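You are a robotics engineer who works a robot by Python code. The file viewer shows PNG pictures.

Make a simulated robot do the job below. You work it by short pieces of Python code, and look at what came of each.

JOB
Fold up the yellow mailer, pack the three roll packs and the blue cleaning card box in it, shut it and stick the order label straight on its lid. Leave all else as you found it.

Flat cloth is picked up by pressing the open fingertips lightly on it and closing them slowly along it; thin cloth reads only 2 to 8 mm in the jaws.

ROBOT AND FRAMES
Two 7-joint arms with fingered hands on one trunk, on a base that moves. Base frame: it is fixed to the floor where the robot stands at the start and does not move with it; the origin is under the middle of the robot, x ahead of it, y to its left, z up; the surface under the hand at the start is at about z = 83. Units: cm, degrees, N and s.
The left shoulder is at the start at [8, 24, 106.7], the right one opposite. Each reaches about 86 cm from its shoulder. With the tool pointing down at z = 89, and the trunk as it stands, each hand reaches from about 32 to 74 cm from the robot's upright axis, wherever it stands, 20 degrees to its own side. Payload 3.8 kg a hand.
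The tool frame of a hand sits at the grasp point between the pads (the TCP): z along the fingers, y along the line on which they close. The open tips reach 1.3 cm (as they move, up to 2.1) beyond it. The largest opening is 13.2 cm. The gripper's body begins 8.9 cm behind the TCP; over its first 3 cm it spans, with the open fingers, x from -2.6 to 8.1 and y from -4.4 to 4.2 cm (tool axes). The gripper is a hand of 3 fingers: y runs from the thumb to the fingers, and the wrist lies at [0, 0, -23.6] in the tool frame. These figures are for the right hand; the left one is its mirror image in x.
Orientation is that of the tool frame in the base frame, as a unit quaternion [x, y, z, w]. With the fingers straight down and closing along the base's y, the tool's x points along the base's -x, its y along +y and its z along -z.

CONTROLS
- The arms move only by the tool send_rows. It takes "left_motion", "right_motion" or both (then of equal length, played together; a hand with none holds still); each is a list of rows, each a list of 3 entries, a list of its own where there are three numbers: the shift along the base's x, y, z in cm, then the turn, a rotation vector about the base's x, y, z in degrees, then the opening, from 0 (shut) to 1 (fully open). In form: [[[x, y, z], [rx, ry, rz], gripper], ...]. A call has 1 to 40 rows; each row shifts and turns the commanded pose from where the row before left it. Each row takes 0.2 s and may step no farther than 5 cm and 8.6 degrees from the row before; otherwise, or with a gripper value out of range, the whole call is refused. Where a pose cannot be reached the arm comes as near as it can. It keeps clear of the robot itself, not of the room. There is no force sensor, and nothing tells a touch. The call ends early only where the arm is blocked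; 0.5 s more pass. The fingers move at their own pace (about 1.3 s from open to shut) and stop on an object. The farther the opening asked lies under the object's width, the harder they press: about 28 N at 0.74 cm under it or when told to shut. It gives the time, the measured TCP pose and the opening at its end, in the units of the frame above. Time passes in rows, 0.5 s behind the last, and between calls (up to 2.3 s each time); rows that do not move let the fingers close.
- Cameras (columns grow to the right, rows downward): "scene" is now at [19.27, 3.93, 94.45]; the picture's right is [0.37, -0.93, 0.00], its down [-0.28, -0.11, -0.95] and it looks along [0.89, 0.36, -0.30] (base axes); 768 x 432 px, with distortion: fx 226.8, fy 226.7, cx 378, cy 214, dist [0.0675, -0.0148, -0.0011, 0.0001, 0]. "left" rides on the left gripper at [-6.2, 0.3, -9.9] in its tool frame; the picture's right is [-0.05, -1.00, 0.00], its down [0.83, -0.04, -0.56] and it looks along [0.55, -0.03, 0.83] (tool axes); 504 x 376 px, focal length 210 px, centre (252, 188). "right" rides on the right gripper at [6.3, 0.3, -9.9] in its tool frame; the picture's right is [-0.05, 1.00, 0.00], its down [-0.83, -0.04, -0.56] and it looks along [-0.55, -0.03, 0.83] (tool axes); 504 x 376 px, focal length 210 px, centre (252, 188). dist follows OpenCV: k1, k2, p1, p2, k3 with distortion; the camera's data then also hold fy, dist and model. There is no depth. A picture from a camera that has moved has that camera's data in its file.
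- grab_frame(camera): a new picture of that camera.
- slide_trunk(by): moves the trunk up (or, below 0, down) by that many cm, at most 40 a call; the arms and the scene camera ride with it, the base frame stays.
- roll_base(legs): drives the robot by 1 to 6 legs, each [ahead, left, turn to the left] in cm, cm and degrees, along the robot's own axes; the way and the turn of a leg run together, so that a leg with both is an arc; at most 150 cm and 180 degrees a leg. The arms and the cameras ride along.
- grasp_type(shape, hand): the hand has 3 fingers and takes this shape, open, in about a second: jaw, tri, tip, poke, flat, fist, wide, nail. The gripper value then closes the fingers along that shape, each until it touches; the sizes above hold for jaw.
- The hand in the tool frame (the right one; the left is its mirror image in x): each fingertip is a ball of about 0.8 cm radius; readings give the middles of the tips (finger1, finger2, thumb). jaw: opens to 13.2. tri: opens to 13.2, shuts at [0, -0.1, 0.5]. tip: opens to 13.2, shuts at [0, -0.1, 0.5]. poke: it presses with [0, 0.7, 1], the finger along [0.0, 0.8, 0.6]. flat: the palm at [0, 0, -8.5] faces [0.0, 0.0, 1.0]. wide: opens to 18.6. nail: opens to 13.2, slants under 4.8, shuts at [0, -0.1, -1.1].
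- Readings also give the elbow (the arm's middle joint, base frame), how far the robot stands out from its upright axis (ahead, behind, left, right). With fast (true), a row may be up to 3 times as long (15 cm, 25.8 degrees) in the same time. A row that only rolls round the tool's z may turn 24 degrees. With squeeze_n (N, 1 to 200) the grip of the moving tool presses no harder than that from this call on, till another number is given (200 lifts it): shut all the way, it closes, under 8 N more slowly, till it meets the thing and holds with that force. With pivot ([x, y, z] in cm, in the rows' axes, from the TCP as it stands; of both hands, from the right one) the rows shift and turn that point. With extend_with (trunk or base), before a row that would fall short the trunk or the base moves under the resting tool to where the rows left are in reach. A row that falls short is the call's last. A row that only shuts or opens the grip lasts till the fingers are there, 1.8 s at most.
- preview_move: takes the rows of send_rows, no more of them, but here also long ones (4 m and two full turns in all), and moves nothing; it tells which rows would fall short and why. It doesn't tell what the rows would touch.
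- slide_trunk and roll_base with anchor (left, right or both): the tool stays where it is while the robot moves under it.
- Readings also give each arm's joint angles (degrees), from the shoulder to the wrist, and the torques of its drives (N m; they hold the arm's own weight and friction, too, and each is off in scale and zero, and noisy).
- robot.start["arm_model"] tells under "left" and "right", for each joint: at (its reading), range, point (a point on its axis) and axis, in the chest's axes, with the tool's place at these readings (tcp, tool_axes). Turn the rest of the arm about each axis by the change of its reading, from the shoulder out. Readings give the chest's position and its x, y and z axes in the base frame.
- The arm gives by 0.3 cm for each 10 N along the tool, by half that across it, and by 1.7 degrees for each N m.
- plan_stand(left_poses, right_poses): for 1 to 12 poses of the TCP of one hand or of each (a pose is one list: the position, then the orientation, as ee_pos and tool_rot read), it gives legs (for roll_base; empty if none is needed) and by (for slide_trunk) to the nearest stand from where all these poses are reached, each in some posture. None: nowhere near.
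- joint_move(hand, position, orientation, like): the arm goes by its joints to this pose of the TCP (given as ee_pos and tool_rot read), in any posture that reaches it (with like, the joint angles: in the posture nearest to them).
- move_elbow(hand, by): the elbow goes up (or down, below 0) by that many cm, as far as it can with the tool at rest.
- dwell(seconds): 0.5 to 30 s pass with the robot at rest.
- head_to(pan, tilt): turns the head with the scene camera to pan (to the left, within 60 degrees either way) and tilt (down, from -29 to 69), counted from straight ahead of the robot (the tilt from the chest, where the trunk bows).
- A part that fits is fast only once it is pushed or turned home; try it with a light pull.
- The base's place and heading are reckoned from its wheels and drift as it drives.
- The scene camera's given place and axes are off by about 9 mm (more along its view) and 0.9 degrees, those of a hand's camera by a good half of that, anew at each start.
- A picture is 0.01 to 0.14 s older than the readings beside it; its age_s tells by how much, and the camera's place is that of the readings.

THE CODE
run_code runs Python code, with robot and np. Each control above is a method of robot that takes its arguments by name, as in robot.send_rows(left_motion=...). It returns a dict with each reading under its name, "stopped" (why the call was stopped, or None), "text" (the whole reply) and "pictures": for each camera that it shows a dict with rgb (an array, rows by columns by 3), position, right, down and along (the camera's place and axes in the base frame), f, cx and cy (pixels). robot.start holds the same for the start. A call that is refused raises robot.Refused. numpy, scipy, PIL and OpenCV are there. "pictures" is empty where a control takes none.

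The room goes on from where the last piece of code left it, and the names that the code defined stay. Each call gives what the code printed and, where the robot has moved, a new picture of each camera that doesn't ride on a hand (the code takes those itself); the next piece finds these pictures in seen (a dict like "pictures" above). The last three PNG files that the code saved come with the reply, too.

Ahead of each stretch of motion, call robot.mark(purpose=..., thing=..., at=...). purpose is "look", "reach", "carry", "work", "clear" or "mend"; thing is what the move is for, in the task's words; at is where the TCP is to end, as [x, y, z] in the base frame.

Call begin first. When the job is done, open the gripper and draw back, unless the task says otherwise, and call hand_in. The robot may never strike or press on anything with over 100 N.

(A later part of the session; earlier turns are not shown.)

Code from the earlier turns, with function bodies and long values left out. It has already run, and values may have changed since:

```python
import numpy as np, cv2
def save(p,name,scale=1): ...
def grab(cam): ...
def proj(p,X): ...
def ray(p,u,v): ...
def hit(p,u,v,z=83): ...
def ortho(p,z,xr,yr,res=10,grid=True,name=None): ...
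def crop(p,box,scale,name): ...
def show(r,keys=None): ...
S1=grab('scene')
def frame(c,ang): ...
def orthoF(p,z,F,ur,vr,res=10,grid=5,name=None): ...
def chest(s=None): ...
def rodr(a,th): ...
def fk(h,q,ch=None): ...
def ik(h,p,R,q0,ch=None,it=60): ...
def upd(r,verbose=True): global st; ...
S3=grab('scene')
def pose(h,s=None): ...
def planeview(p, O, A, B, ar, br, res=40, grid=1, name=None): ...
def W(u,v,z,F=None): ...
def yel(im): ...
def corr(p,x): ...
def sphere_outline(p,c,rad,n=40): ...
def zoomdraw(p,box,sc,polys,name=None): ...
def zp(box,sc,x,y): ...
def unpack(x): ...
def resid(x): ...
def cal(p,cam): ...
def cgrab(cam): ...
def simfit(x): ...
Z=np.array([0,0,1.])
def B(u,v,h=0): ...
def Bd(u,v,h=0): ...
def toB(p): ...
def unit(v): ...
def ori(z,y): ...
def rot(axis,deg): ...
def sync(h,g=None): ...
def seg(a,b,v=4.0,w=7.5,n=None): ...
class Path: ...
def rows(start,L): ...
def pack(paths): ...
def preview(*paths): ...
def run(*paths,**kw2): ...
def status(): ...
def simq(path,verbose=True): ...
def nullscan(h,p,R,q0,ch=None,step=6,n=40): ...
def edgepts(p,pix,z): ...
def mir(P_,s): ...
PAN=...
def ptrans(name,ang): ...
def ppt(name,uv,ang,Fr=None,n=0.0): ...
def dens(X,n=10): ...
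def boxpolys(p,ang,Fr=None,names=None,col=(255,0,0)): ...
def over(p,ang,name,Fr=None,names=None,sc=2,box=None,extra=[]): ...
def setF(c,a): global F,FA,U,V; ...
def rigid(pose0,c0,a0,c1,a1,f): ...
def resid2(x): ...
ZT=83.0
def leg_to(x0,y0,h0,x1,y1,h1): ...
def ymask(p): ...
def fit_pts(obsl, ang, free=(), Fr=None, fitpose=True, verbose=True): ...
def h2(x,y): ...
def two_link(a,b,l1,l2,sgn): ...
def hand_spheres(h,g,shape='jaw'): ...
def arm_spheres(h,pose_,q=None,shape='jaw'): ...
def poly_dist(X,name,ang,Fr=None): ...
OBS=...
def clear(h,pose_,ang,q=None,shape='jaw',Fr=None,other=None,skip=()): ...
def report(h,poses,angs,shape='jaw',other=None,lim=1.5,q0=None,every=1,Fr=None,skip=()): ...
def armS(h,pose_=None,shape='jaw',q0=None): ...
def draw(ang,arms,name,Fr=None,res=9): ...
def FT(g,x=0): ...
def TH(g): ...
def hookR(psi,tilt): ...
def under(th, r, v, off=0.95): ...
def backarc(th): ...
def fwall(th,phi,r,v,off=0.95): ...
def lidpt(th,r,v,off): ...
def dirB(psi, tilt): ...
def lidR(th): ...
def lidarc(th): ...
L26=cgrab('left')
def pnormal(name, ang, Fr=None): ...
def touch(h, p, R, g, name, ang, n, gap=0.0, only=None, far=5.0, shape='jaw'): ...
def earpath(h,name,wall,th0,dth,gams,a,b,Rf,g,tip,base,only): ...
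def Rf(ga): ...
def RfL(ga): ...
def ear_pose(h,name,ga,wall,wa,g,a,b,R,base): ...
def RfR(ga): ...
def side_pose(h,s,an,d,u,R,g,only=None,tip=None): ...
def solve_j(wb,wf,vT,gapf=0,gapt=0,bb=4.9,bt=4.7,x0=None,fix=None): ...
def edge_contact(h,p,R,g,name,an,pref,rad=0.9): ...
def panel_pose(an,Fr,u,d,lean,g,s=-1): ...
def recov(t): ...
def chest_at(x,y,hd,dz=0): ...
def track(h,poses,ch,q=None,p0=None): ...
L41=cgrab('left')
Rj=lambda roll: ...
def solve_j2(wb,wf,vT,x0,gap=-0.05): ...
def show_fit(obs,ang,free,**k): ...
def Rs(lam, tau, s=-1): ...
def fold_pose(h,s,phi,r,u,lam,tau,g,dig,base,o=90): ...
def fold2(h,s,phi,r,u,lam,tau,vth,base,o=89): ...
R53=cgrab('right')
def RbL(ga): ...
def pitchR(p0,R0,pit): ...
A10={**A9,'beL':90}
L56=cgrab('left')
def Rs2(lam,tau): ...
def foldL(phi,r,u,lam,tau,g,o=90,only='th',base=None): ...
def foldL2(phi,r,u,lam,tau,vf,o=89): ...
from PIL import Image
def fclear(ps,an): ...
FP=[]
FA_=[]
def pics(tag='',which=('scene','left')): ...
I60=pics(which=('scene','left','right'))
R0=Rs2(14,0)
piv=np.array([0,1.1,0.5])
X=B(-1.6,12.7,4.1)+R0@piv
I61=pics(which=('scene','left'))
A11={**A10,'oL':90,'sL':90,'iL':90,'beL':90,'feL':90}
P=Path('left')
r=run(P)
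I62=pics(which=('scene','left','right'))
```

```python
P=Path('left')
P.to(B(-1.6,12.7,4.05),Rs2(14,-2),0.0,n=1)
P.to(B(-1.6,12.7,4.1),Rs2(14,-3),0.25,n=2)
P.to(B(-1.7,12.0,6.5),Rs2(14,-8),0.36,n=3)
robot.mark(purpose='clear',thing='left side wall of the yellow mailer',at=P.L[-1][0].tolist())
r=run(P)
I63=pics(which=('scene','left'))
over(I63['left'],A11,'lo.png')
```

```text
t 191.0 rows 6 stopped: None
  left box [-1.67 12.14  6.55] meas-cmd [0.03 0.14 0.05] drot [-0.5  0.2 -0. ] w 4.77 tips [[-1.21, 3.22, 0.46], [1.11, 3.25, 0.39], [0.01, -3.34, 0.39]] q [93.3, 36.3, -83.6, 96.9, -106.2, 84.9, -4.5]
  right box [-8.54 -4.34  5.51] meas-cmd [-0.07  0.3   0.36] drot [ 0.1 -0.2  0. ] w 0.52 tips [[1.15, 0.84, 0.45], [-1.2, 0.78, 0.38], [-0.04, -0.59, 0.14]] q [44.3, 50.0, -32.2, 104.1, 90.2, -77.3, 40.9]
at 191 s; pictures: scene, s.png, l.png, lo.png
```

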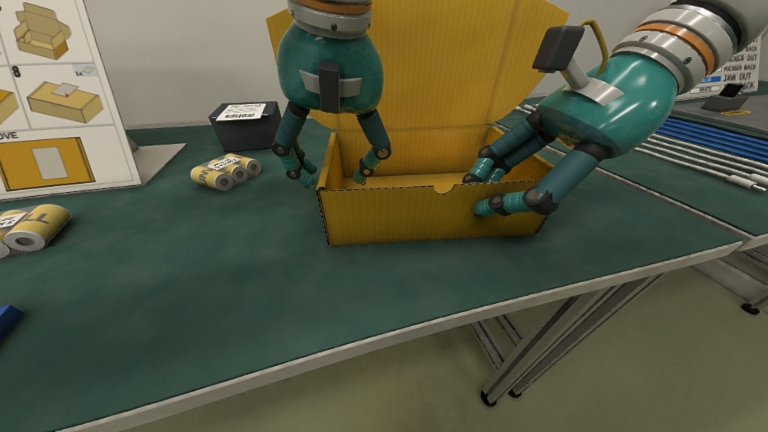

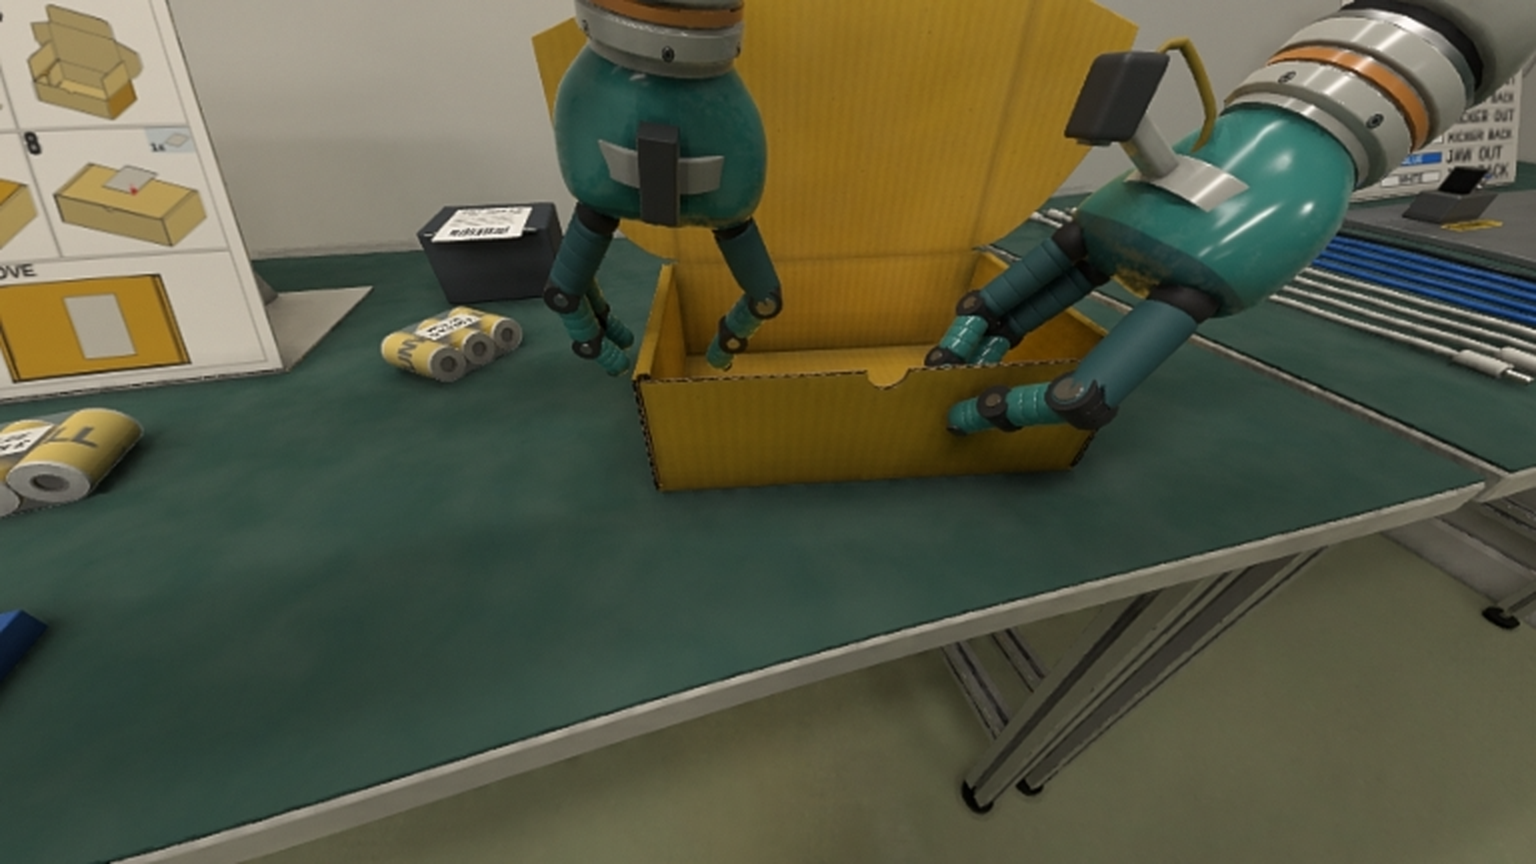

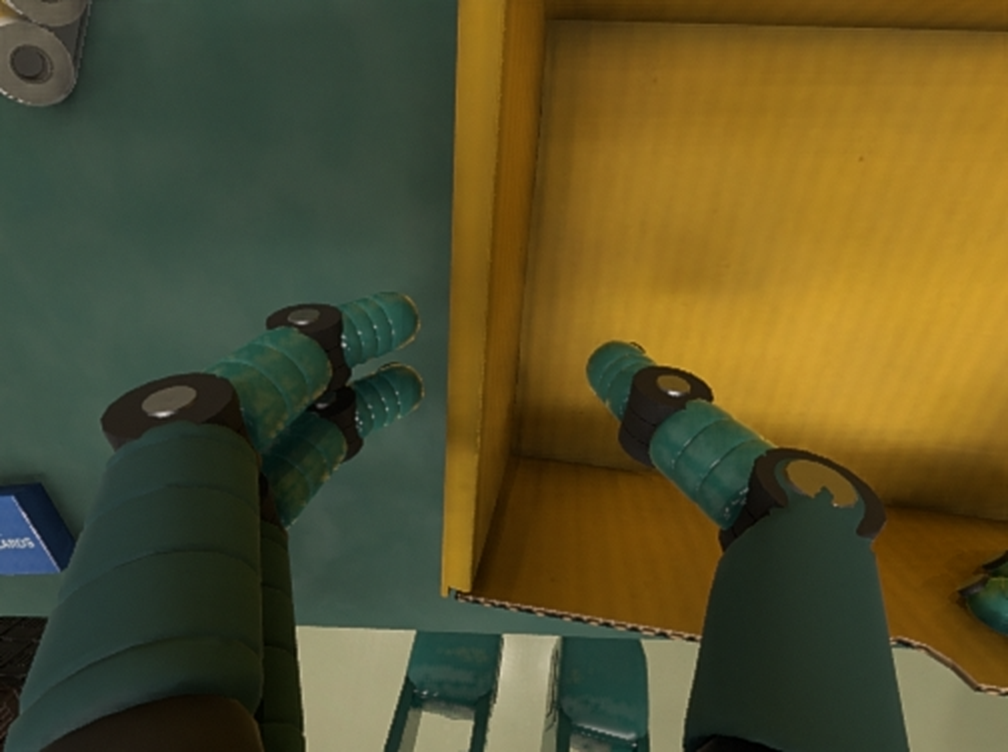

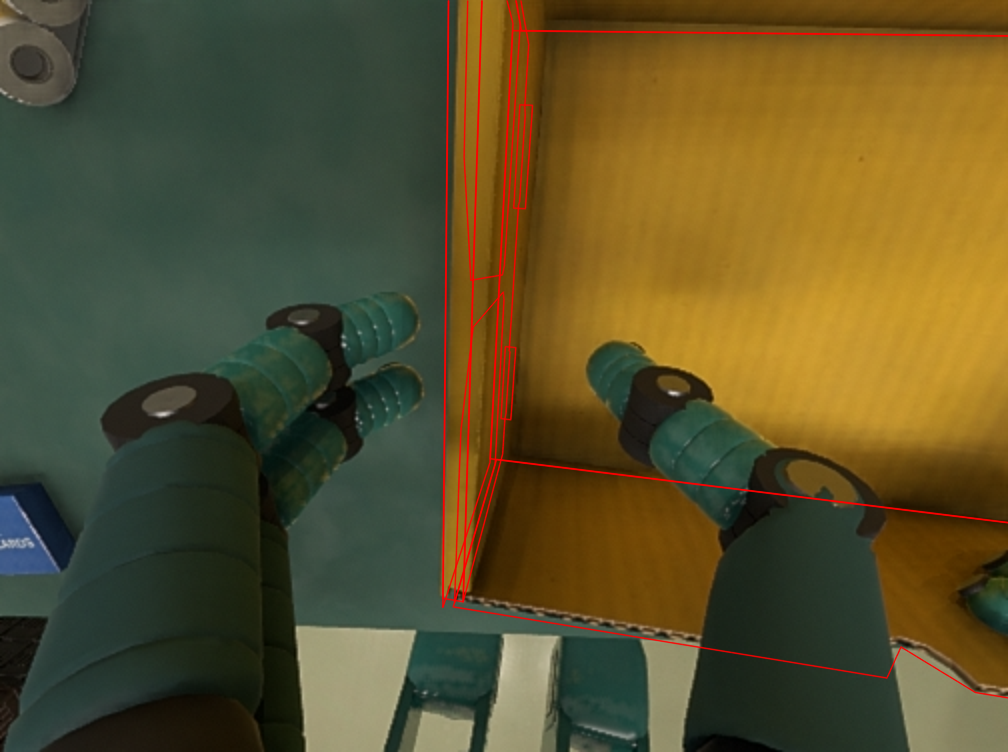

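```python
p=I63['left']
for (x,y) in [(546,22),(534,190),(526,300),(517,420),(514,455)]:
    print(toB(hit(p,*h2(x,y),ZT+0.2)).round(2))
p=I61['left']
print('outer foot',[toB(hit(p,*h2(x,y),ZT+0.05)).round(2) for (x,y) in [(480,20),(470,280),(460,490)]])
print('right foot',[toB(hit(p,*h2(x,y),ZT+0.2)).round(2) for (x,y) in [(1000,212),(960,305),(908,442)]])
zoomdraw(I63['left'],(215,0,300,310),4,[],'z1.png')
zoomdraw(R53,(190,0,330,310),4,[],'z2.png')
zoomdraw(I63['scene'],(300,115,400,215),8,[],'z3.png')
```

```text
[ 8.58 11.98  0.2 ]
[ 3.42 11.96  0.2 ]
[-0.72 11.95  0.2 ]
[-6.18 11.95  0.2 ]
[-8.01 11.96  0.2 ]
outer foot [array([ 7.89, 12.93,  0.05]), array([ 0.36, 12.99,  0.05]), array([-8.42, 13.15,  0.05])]
right foot [array([  4.26, -12.72,   0.2 ]), array([ -0.23, -12.71,   0.2 ]), array([ -8.27, -13.27,   0.2 ])]
at 191 s; pictures: z1.png, z2.png, z3.png
```

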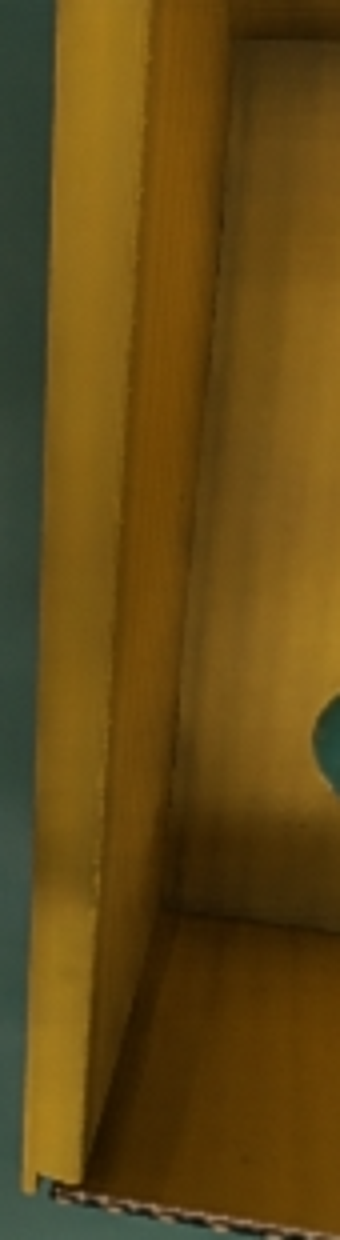

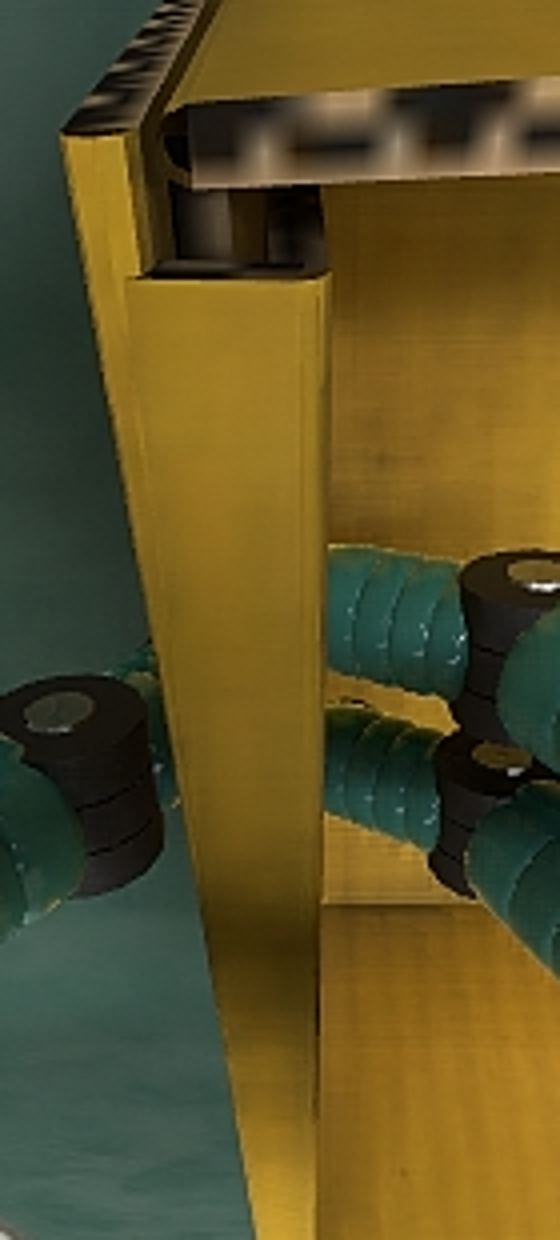

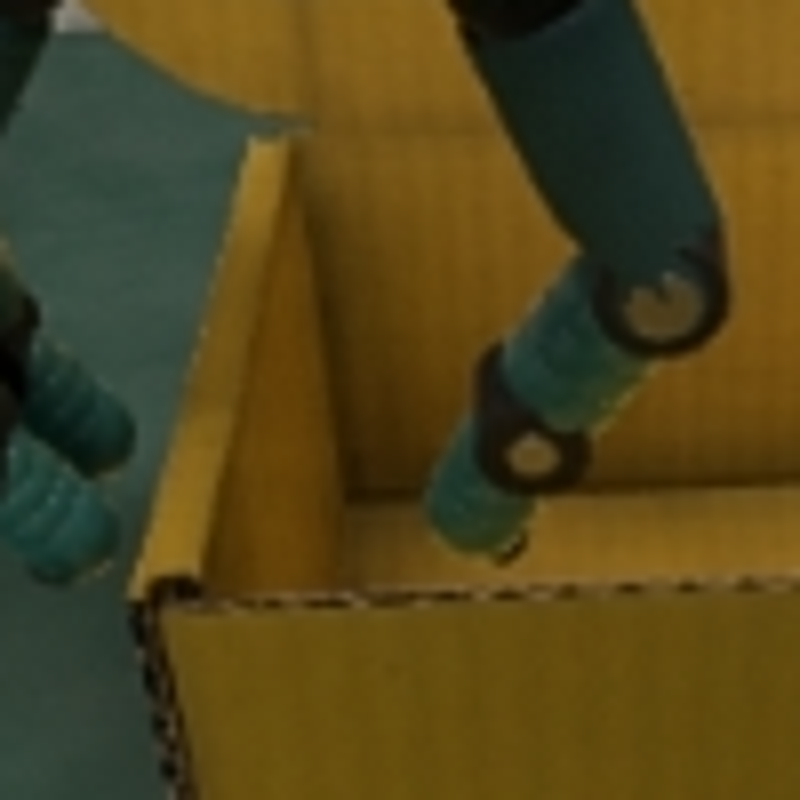

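```python
print(PAN['wL']); print(PAN['tuck']); print(PAN['lid'])
for g in (0.0,0.45,0.55,0.7,0.8,1.0):
    c,r_,tag=hand_spheres('left',g,'jaw')
    print(g,[(t,c[i].round(1).tolist(),round(float(r_[i]),1)) for i,t in enumerate(tag) if t.startswith(('f1','th'))][::2])
c,r_,tag=hand_spheres('left',0.5,'jaw'); print([(t,c[i].round(1).tolist(),round(float(r_[i]),1)) for i,t in enumerate(tag) if not t.startswith(('f1','f2','th'))])
pl=[(k,v) for k,v in globals().items() if isinstance(v,dict) and 'rgb' in v and v['rgb'].shape[1]==768]
for k,v in pl: print(k,np.round(v['position'],0),np.round(v['along'],2),end=' | ')
import glob; print(sorted(glob.glob('*.png')))
```

```text
('lid', ((np.float64(0.0), np.float64(11.9978)), (1, 0)), [(16.817, 11.9978), (17.168400000000002, 13.7548), (18.3732, 15.6624), (20.6824, 17.6704), (23.7948, 19.276799999999998), (29.8188, 19.276799999999998), (32.2284, 11.9978)])
('lid', ((np.float64(32.881), np.float64(0.0)), (0, -1)), [(32.881, -11.546), (32.881, 11.546), (38.754400000000004, 11.546), (39.959199999999996, 11.044), (40.4612, 9.8392), (40.4612, -9.8392), (39.959199999999996, -11.044), (38.754400000000004, -11.546)])
('back', ((np.float64(16.5158), np.float64(0.0)), (0, -1)), [(16.5158, -11.9978), (16.5158, 11.9978), (32.881, 11.9978), (32.881, -11.9978)])
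0.0 [('f1d', [-1.2, 0.8, 0.5], 0.8), ('f1d', [-1.2, 1.7, -0.8], 0.9), ('f1m', [-1.2, 2.1, -1.4], 0.9), ('f1m', [-1.2, 3.1, -2.7], 1.0), ('f1m', [-1.2, 4.2, -4.1], 1.1), ('f1p', [-1.2, 3.9, -5.1], 1.1), ('f1p', [-1.2, 3.4, -7.2], 1.1), ('f1p', [-1.2, 2.9, -9.3], 1.1), ('thd', [0.0, -1.1, -0.2], 0.8), ('thd', [0.0, -1.6, -1.6], 0.9), ('thm', [0.0, -2.2, -2.2], 1.0), ('thm', [0.0, -3.4, -3.4], 1.0), ('thp', [0.0, -4.0, -4.0], 1.1), ('thp', [0.0, -3.6, -6.1], 1.1), ('thp', [0.0, -3.1, -8.2], 1.1)]
0.45 [('f1d', [-1.2, 3.8, 0.5], 0.8), ('f1d', [-1.2, 4.6, -0.8], 0.9), ('f1m', [-1.2, 5.0, -1.4], 0.9), ('f1m', [-1.2, 5.4, -3.1], 1.0), ('f1m', [-1.2, 5.7, -4.7], 1.1), ('f1p', [-1.2, 5.2, -5.6], 1.1), ('f1p', [-1.2, 4.0, -7.5], 1.1), ('f1p', [-1.2, 2.9, -9.3], 1.1), ('thd', [0.0, -3.9, -0.2], 0.8), ('thd', [0.0, -4.1, -1.7], 0.9), ('thm', [0.0, -4.5, -2.5], 1.0), ('thm', [0.0, -5.3, -4.0], 1.0), ('thp', [0.0, -5.7, -4.7], 1.1), ('thp', [0.0, -4.6, -6.5], 1.1), ('thp', [0.0, -3.5, -8.4], 1.1)]
0.55 [('f1d', [-1.2, 4.5, 0.5], 0.8), ('f1d', [-1.2, 5.1, -0.9], 0.9), ('f1m', [-1.2, 5.4, -1.5], 0.9), ('f1m', [-1.2, 5.7, -3.2], 1.0), ('f1m', [-1.2, 6.0, -4.9], 1.1), ('f1p', [-1.2, 5.4, -5.8], 1.1), ('f1p', [-1.2, 4.1, -7.5], 1.1), ('f1p', [-1.2, 2.9, -9.3], 1.1), ('thd', [0.0, -4.5, -0.2], 0.8), ('thd', [0.0, -4.6, -1.7], 0.9), ('thm', [0.0, -5.0, -2.5], 1.0), ('thm', [0.0, -5.6, -4.1], 1.0), ('thp', [0.0, -6.0, -4.9], 1.1), ('thp', [0.0, -4.7, -6.6], 1.1), ('thp', [0.0, -3.5, -8.4], 1.1)]
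0.7 [('f1d', [-1.2, 5.5, 0.5], 0.8), ('f1d', [-1.2, 5.8, -1.0], 0.9), ('f1m', [-1.2, 6.0, -1.7], 0.9), ('f1m', [-1.2, 6.1, -3.4], 1.0), ('f1m', [-1.2, 6.3, -5.1], 1.1), ('f1p', [-1.2, 5.6, -5.9], 1.1), ('f1p', [-1.2, 4.2, -7.6], 1.1), ('f1p', [-1.2, 2.9, -9.3], 1.1), ('thd', [0.0, -5.4, -0.2], 0.8), ('thd', [0.0, -5.4, -1.7], 0.9), ('thm', [0.0, -5.6, -2.6], 1.0), ('thm', [0.0, -6.0, -4.2], 1.0), ('thp', [0.0, -6.2, -5.0], 1.1), ('thp', [0.0, -4.9, -6.7], 1.1), ('thp', [0.0, -3.6, -8.4], 1.1)]
0.8 [('f1d', [-1.2, 6.1, 0.5], 0.8), ('f1d', [-1.2, 6.2, -1.0], 0.9), ('f1m', [-1.2, 6.3, -1.7], 0.9), ('f1m', [-1.2, 6.3, -3.4], 1.0), ('f1m', [-1.2, 6.3, -5.1], 1.1), ('f1p', [-1.2, 5.7, -6.0], 1.1), ('f1p', [-1.2, 4.3, -7.6], 1.1), ('f1p', [-1.2, 2.9, -9.3], 1.1), ('thd', [0.0, -6.1, -0.2], 0.8), ('thd', [0.0, -5.9, -1.7], 0.9), ('thm', [0.0, -6.0, -2.6], 1.0), ('thm', [0.0, -6.2, -4.3], 1.0), ('thp', [0.0, -6.3, -5.1], 1.1), ('thp', [0.0, -5.0, -6.8], 1.1), ('thp', [0.0, -3.6, -8.5], 1.1)]
1.0 [('f1d', [-1.2, 7.4, 0.5], 0.8), ('f1d', [-1.2, 7.1, -1.0], 0.9), ('f1m', [-1.2, 7.0, -1.7], 0.9), ('f1m', [-1.2, 6.6, -3.4], 1.0), ('f1m', [-1.2, 6.2, -5.0], 1.1), ('f1p', [-1.2, 5.5, -5.9], 1.1), ('f1p', [-1.2, 4.2, -7.6], 1.1), ('f1p', [-1.2, 2.9, -9.3], 1.1), ('thd', [0.0, -7.3, -0.2], 0.8), ('thd', [0.0, -7.0, -1.7], 0.9), ('thm', [0.0, -6.8, -2.5], 1.0), ('thm', [0.0, -6.4, -4.2], 1.0), ('thp', [0.0, -6.2, -5.0], 1.1), ('thp', [0.0, -4.9, -6.7], 1.1), ('thp', [0.0, -3.6, -8.4], 1.1)]
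[('body', [0.0, -1.7, -11.6], 2.8), ('body', [0.0, 0.0, -11.6], 2.8), ('body', [0.0, 1.7, -11.6], 2.8), ('body', [0.0, -1.0, -14.0], 3.3), ('body', [0.0, 1.0, -14.0], 3.3), ('body', [0.0, 0.0, -17.0], 3.8), ('wrist', [0.0, 0.0, -20.0], 4.2), ('wrist', [0.0, 0.0, -23.6], 5.0), ('block', [3.6, 0.0, -10.7], 1.2), ('block', [3.6, 0.0, -12.5], 1.2), ('cam', [-6.3, 0.3, -10.9], 2.2), ('cam', [-4.2, 0.3, -12.8], 2.0)]
S1 [ 21.   4. 107.] [ 0.89  0.36 -0.3 ] | S2 [ 20.  -1. 103.] [ 0.7  -0.1  -0.71] | S3 [ 21.   1. 108.] [ 0.96  0.08 -0.26] | S4 [ 20.  -2. 101.] [ 0.59 -0.15 -0.79] | S5 [ 20.  -2. 101.] [ 0.59 -0.15 -0.79] | S6 [ 20.  -2. 101.] [ 0.59 -0.15 -0.79] | S7 [ 20.  -2. 102.] [ 0.59 -0.15 -0.79] | S8 [ 20.  -2. 102.] [ 0.59 -0.15 -0.79] | S9 [ 20.  -2. 101.] [ 0.59 -0.15 -0.79] | ref2 [ 21.  -1. 102.] [ 0.7  -0.09 -0.71] | rf [ 21.  -1. 102.] [ 0.7  -0.09 -0.71] | S10 [ 10.  -7. 104.] [ 0.77  0.11 -0.62] | S11 [ 10.  -7. 104.] [ 0.77  0.12 -0.62] | S12 [ 10.  -7. 104.] [ 0.78  0.12 -0.62] | S13 [ 10.  -7. 104.] [ 0.78  0.12 -0.62] | S14 [ 10.  -7. 104.] [ 0.78  0.12 -0.62] | S15 [ 10.  -7. 104.] [ 0.78  0.12 -0.62] | S16 [ 10.  -7. 104.] [ 0.78  0.12 -0.62] | S17 [ 10.  -7. 104.] [ 0.78  0.12 -0.62] | S18 [ 10.  -7. 104.] [ 0.78  0.12 -0.62] | S19 [ 10.  -7. 104.] [ 0.78  0.12 -0.62] | S20 [ 10.  -7. 104.] [ 0.78  0.12 -0.62] | S21 [ 10.  -7. 104.] [ 0.78  0.12 -0.62] | S22 [ 10.  -7. 104.] [ 0.78  0.12 -0.62] | S23 [ 10.  -7. 104.] [ 0.78  0.12 -0.62] | S24 [ 10.  -7. 104.] [ 0.78  0.12 -0.62] | S25 [ 10.  -7. 104.] [ 0.78  0.12 -0.62] | S26 [ 10.  -7. 104.] [ 0.78  0.12 -0.62] | S28 [ 10.  -7. 104.] [ 0.78  0.12 -0.62] | S29 [ 10.  -7. 104.] [ 0.78  0.12 -0.62] | S30 [ 10.  -7. 104.] [ 0.78  0.12 -0.62] | S31 [ 10.  -7. 104.] [ 0.78  0.12 -0.62] | S32 [ 10.  -7. 104.]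 [ 0.78  0.12 -0.62] | S33 [ 10.  -7. 104.] [ 0.78  0.12 -0.62] | S34 [ 10.  -7. 104.] [ 0.77  0.12 -0.62] | S35 [ 10.  -7. 104.] [ 0.78  0.12 -0.62] | S36 [ 10.  -7. 104.] [ 0.77  0.12 -0.62] | S37 [ 10.  -7. 104.] [ 0.78  0.12 -0.62] | S38 [ 10.  -7. 104.] [ 0.77  0.12 -0.62] | S39 [ 10.  -7. 104.] [ 0.77  0.12 -0.62] | S40 [ 10.  -7. 104.] [ 0.77  0.12 -0.62] | S41 [  9.   9. 104.] [ 0.78 -0.08 -0.62] | S42 [  9.   9. 104.] [ 0.78 -0.08 -0.62] | S43 [  9.   9. 104.] [ 0.78 -0.08 -0.62] | S44 [  9.   9. 104.] [ 0.78 -0.08 -0.62] | S45 [  9.   9. 104.] [ 0.78 -0.08 -0.62] | S46 [  9.   9. 104.] [ 0.78 -0.08 -0.62] | S47 [  9.   9. 104.] [ 0.78 -0.08 -0.62] | S48 [  9.   9. 104.] [ 0.78 -0.08 -0.62] | S49 [  9.   9. 104.] [ 0.78 -0.08 -0.62] | S50 [  9.   9. 104.] [ 0.78 -0.08 -0.62] | S54 [  9.   9. 104.] [ 0.78 -0.08 -0.62] | S55 [  9.   9. 104.] [ 0.78 -0.08 -0.62] | S56 [  9.   9. 104.] [ 0.78 -0.08 -0.62] | S57 [  9.   9. 104.] [ 0.78 -0.08 -0.62] | S [  9.   9. 104.] [ 0.78 -0.08 -0.62] | ['a.png', 'b.png', 'c.png', 'card.png', 'd.png', 'l.png', 'l1.png', 'left0.png', 'lo.png', 'o_l.png', 'o_r.png', 'o_r1.png', 'o_s2.png', 'r.png', 'r1.png', 'right0.png', 's.png', 's1.png', 's2.png', 'scene0.png', 'z.png', 'z1.png', 'z2.png', 'z3.png']
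at 191 s; pictures: none, as the robot has not moved
```

View /tmp/card.png

```text
The path /tmp/card.png does not exist. Please provide a valid path.
```

```python
Image.open('card.png').save('z1.png')
Image.fromarray(S3['rgb']).resize((1536,864),Image.LANCZOS).save('z2.png')
Image.fromarray(S1['rgb']).resize((1536,864),Image.LANCZOS).save('z3.png')
print(OBS)
```

```text
{'packA': (array([49. , 31.2, 84.6]), array([5.2, 5.2, 1.7])), 'packB': (array([35. , 50.5, 84.6]), array([4.5, 5.2, 1.7])), 'blue': (array([20.8, 44. , 84. ]), array([4. , 5. , 1.2])), 'printer': (array([66, 32, 86]), array([6.5, 6.5, 3.2])), 'card': (array([54, 64, 94]), array([10, 20, 12])), 'cables': (array([ 55. , -62. ,  83.5]), array([35. , 13. ,  0.8]))}
at 191 s; pictures: z1.png, z2.png, z3.png
```

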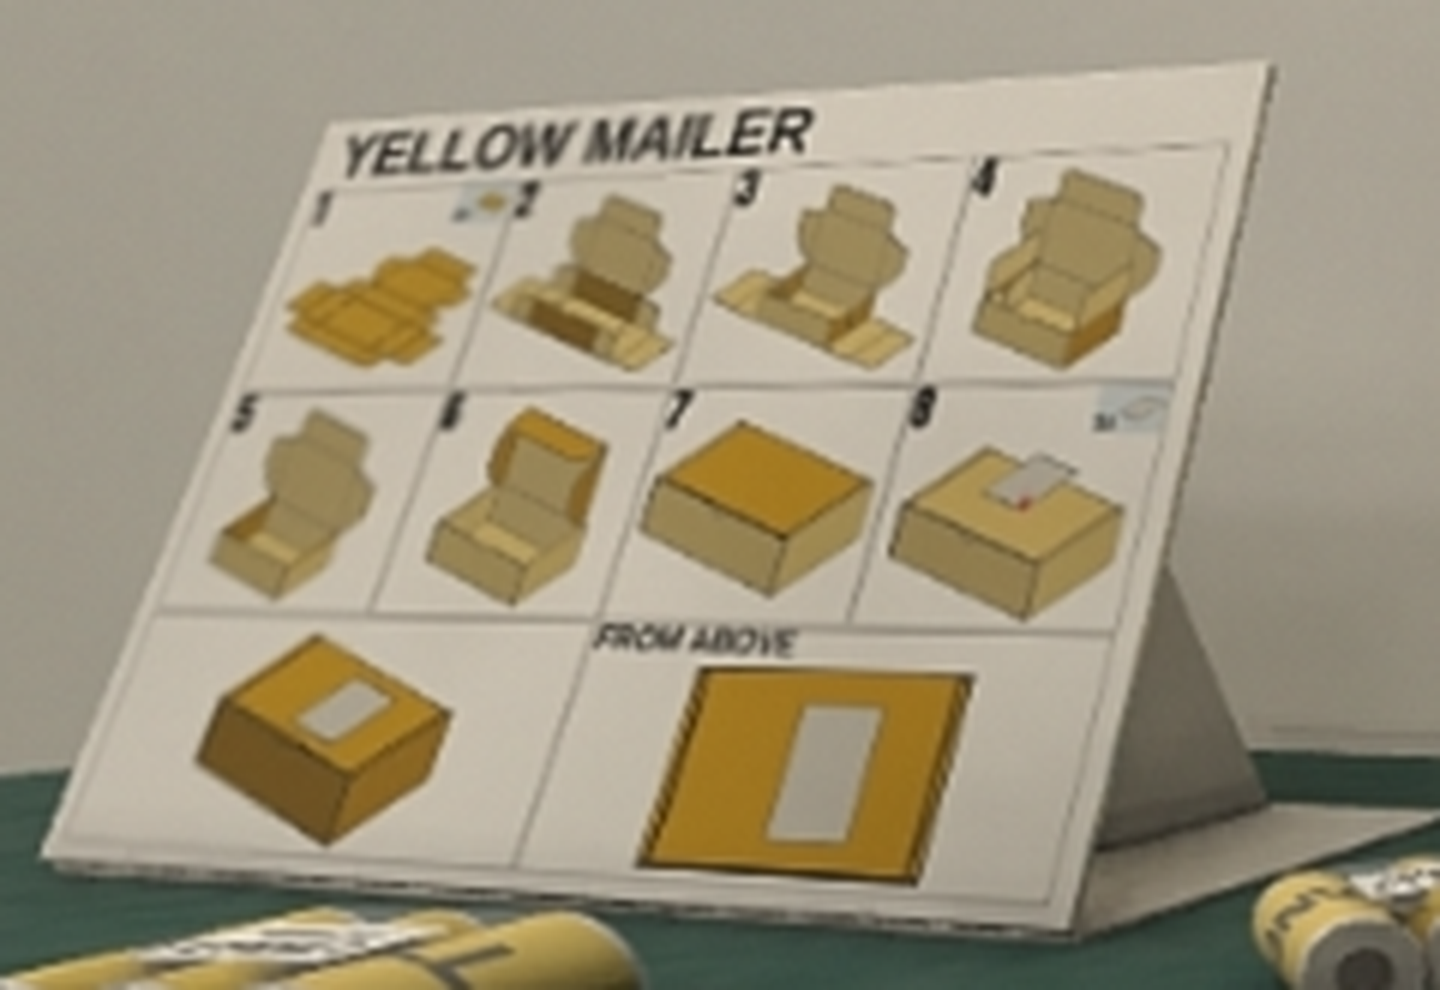

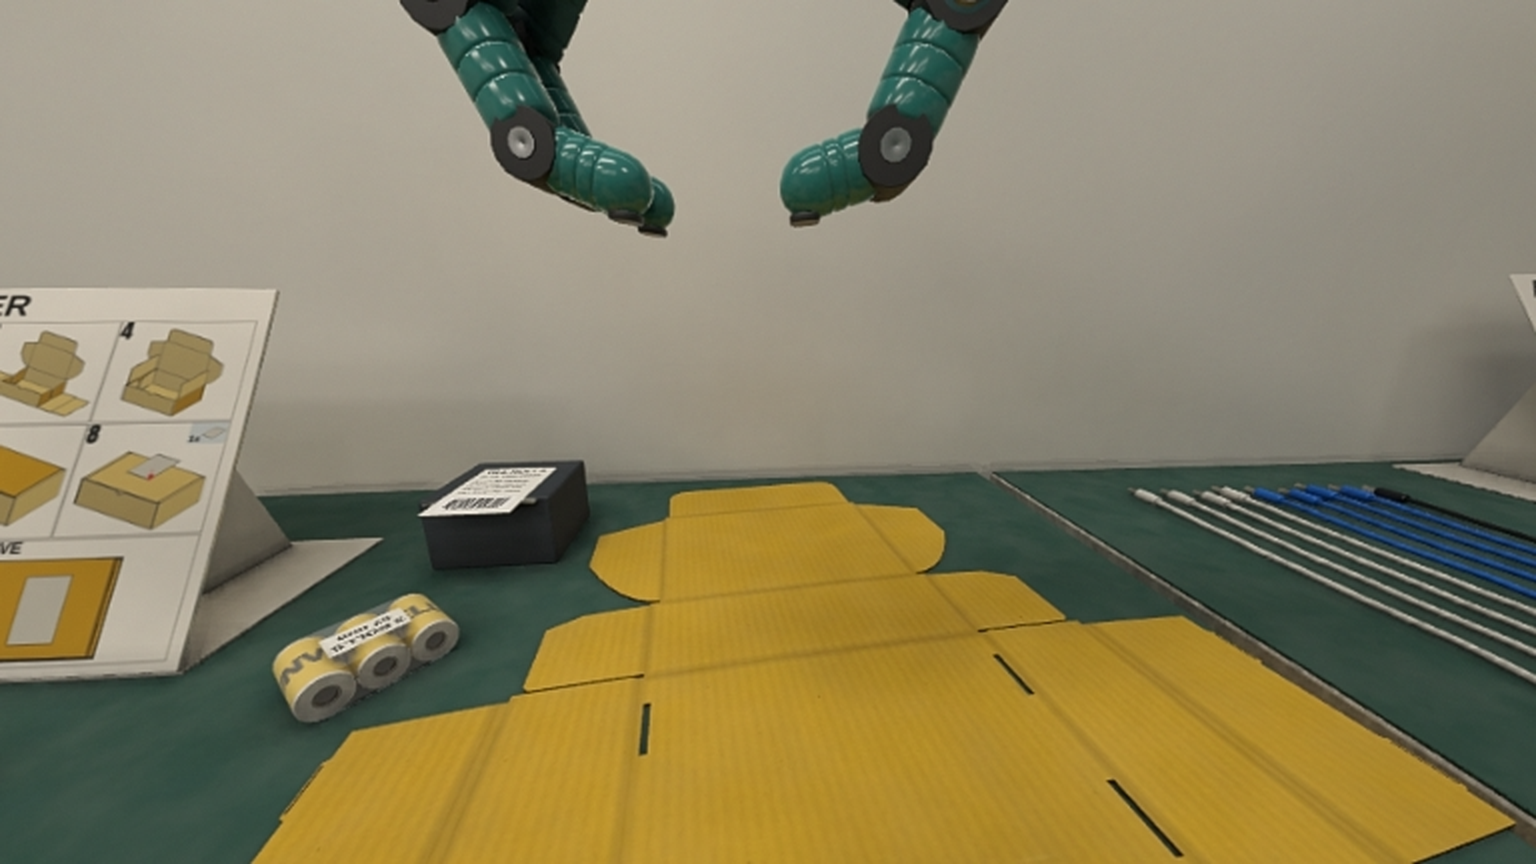

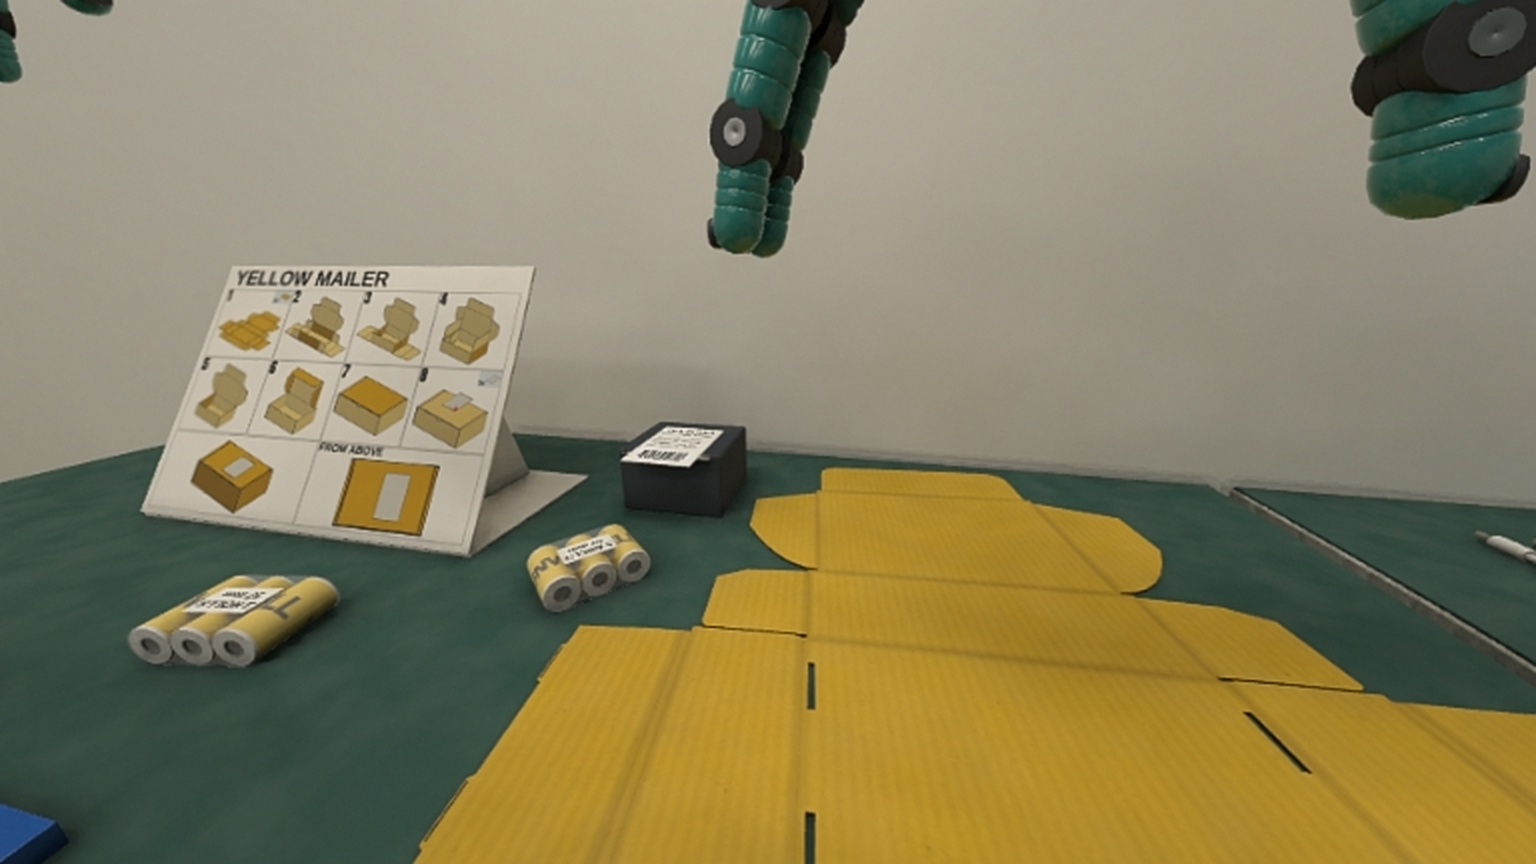

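```python
P0=robot.start['pictures']
Image.fromarray(P0['scene']['rgb']).resize((1536,864),Image.LANCZOS).save('z1.png')
Image.fromarray(P0['left']['rgb']).resize((1008,752),Image.LANCZOS).save('z2.png')
pl=[(k,v) for k,v in globals().items() if isinstance(v,dict) and 'rgb' in v and v['rgb'].shape[1]==504]
for k,v in pl:
    vis=[]
    for nm,X_ in dict(A=(49,31,85),B=(35,50,85),W=(19,62,85),blue=(20.8,44,85)).items():
        X_=np.array(X_,float); d=X_-v['position']
        if d@v['along']>1:
            q=proj(v,X_[None])[0]
            if 10<q[0]<494 and 10<q[1]<366: vis.append((nm,int(np.linalg.norm(d))))
    if vis: print(k,np.round(v['position'],0),vis)
```

```text
R1 [ 31.   4. 120.] [('A', 47)]
L1 [ 41.  47. 129.] [('B', 44), ('W', 51), ('blue', 48)]
R3 [ 31.   4. 120.] [('A', 47)]
refv [ 31.   4. 120.] [('A', 47)]
L3 [ 40.  47. 129.] [('B', 44), ('W', 51), ('blue', 48)]
R7 [ 35. -18.  98.] [('A', 52)]
R8 [ 35. -18.  97.] [('A', 52)]
ref [ 32.   4. 120.] [('A', 47)]
R12 [ 20. -18.  91.] [('A', 57), ('B', 70), ('W', 80), ('blue', 62)]
R13 [ 22. -18. 102.] [('A', 58), ('B', 71), ('W', 82), ('blue', 64)]
R14 [ 32. -18. 112.] [('A', 58), ('B', 72), ('W', 85), ('blue', 68)]
R15 [ 24. -18. 104.] [('A', 58), ('B', 71), ('W', 82), ('blue', 65)]
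R16 [ 22. -20.  96.] [('A', 58), ('B', 71)]
R17 [ 27. -19.  99.] [('A', 56)]
R18 [ 35. -17.  98.] [('A', 51)]
R19 [ 29. -19.  98.] [('A', 54)]
R22 [ 21. -10.  89.] [('A', 49)]
L26 [ 40.  25. 107.] [('A', 24)]
R37 [ 31. -28. 103.] [('A', 63), ('B', 79), ('W', 92), ('blue', 74)]
R38 [ 31. -28. 103.] [('A', 64), ('B', 79), ('W', 92), ('blue', 74)]
L39 [ 33.  25. 108.] [('A', 28)]
L40 [ 33.  25. 108.] [('A', 28)]
L41 [ 33.  26. 108.] [('A', 28)]
L56 [31. 36. 96.] [('A', 21)]
at 191 s; pictures: z1.png, z2.png
```

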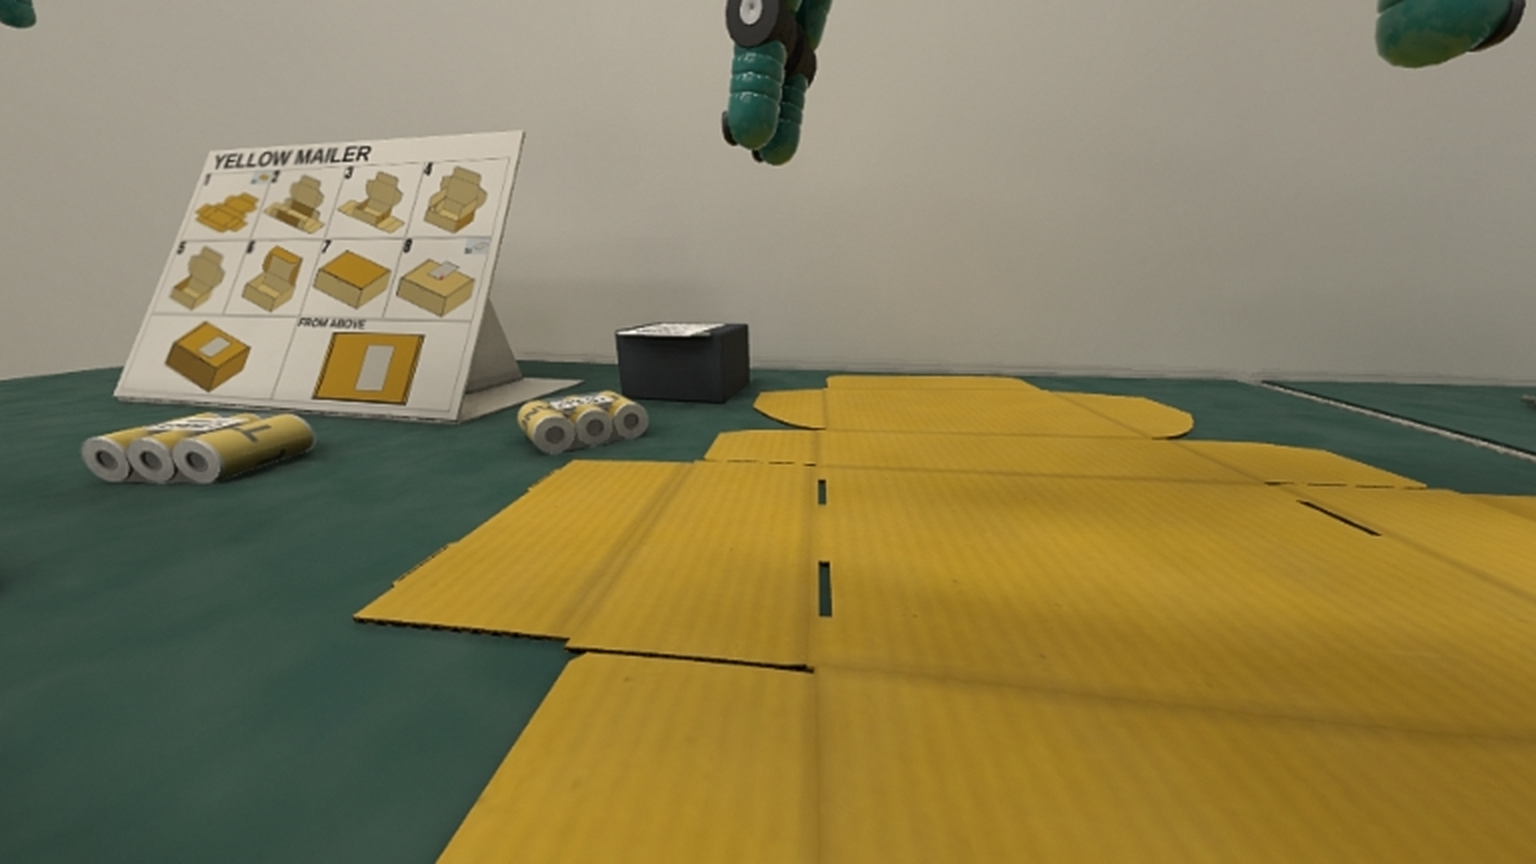

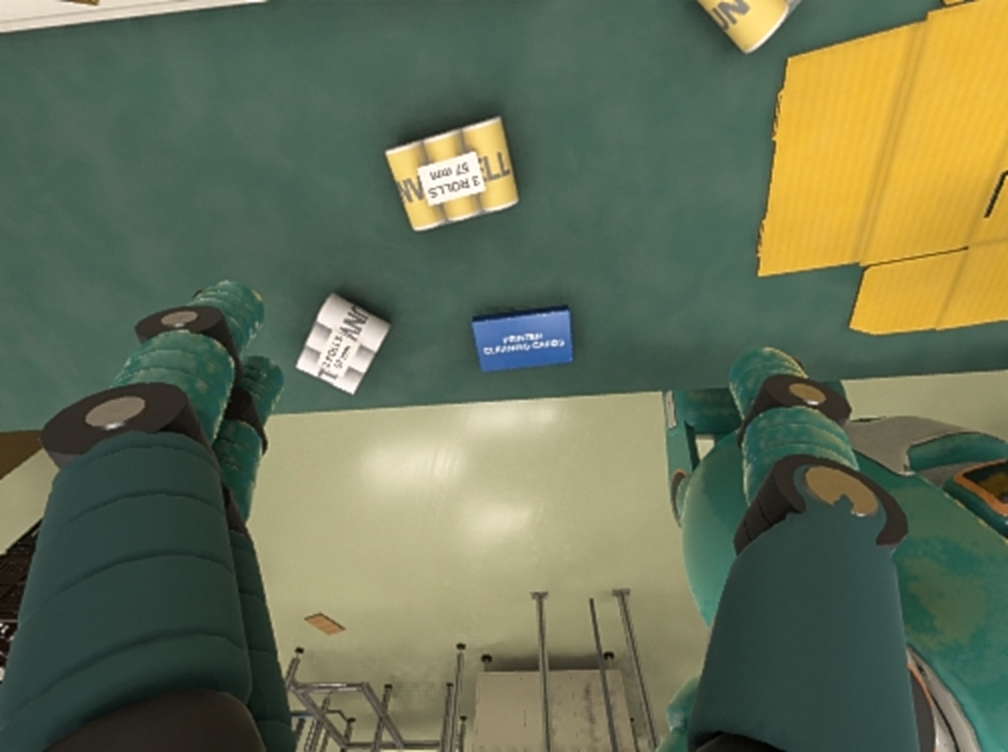

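```python
FW=(np.zeros(3),np.array([1.,0,0]),np.array([0,1.,0]))
orthoF(P0['left'],ZT+1.6,FW,(10,44),(35,72),res=25,grid=2,name='z1.png')
a=orthoF(L26,ZT+1.6,FW,(40,58),(22,40),res=30,grid=1); b=orthoF(L41,ZT+1.6,FW,(40,58),(22,40),res=30,grid=1); c=orthoF(L56,ZT+1.6,FW,(40,58),(22,40),res=30,grid=1)
Image.fromarray(np.hstack([a,b,c])).save('z2.png')
Image.fromarray(np.hstack([L26['rgb'],L41['rgb'],L56['rgb']])).save('z3.png')
```

```text
at 191 s; pictures: z1.png, z2.png, z3.png
```

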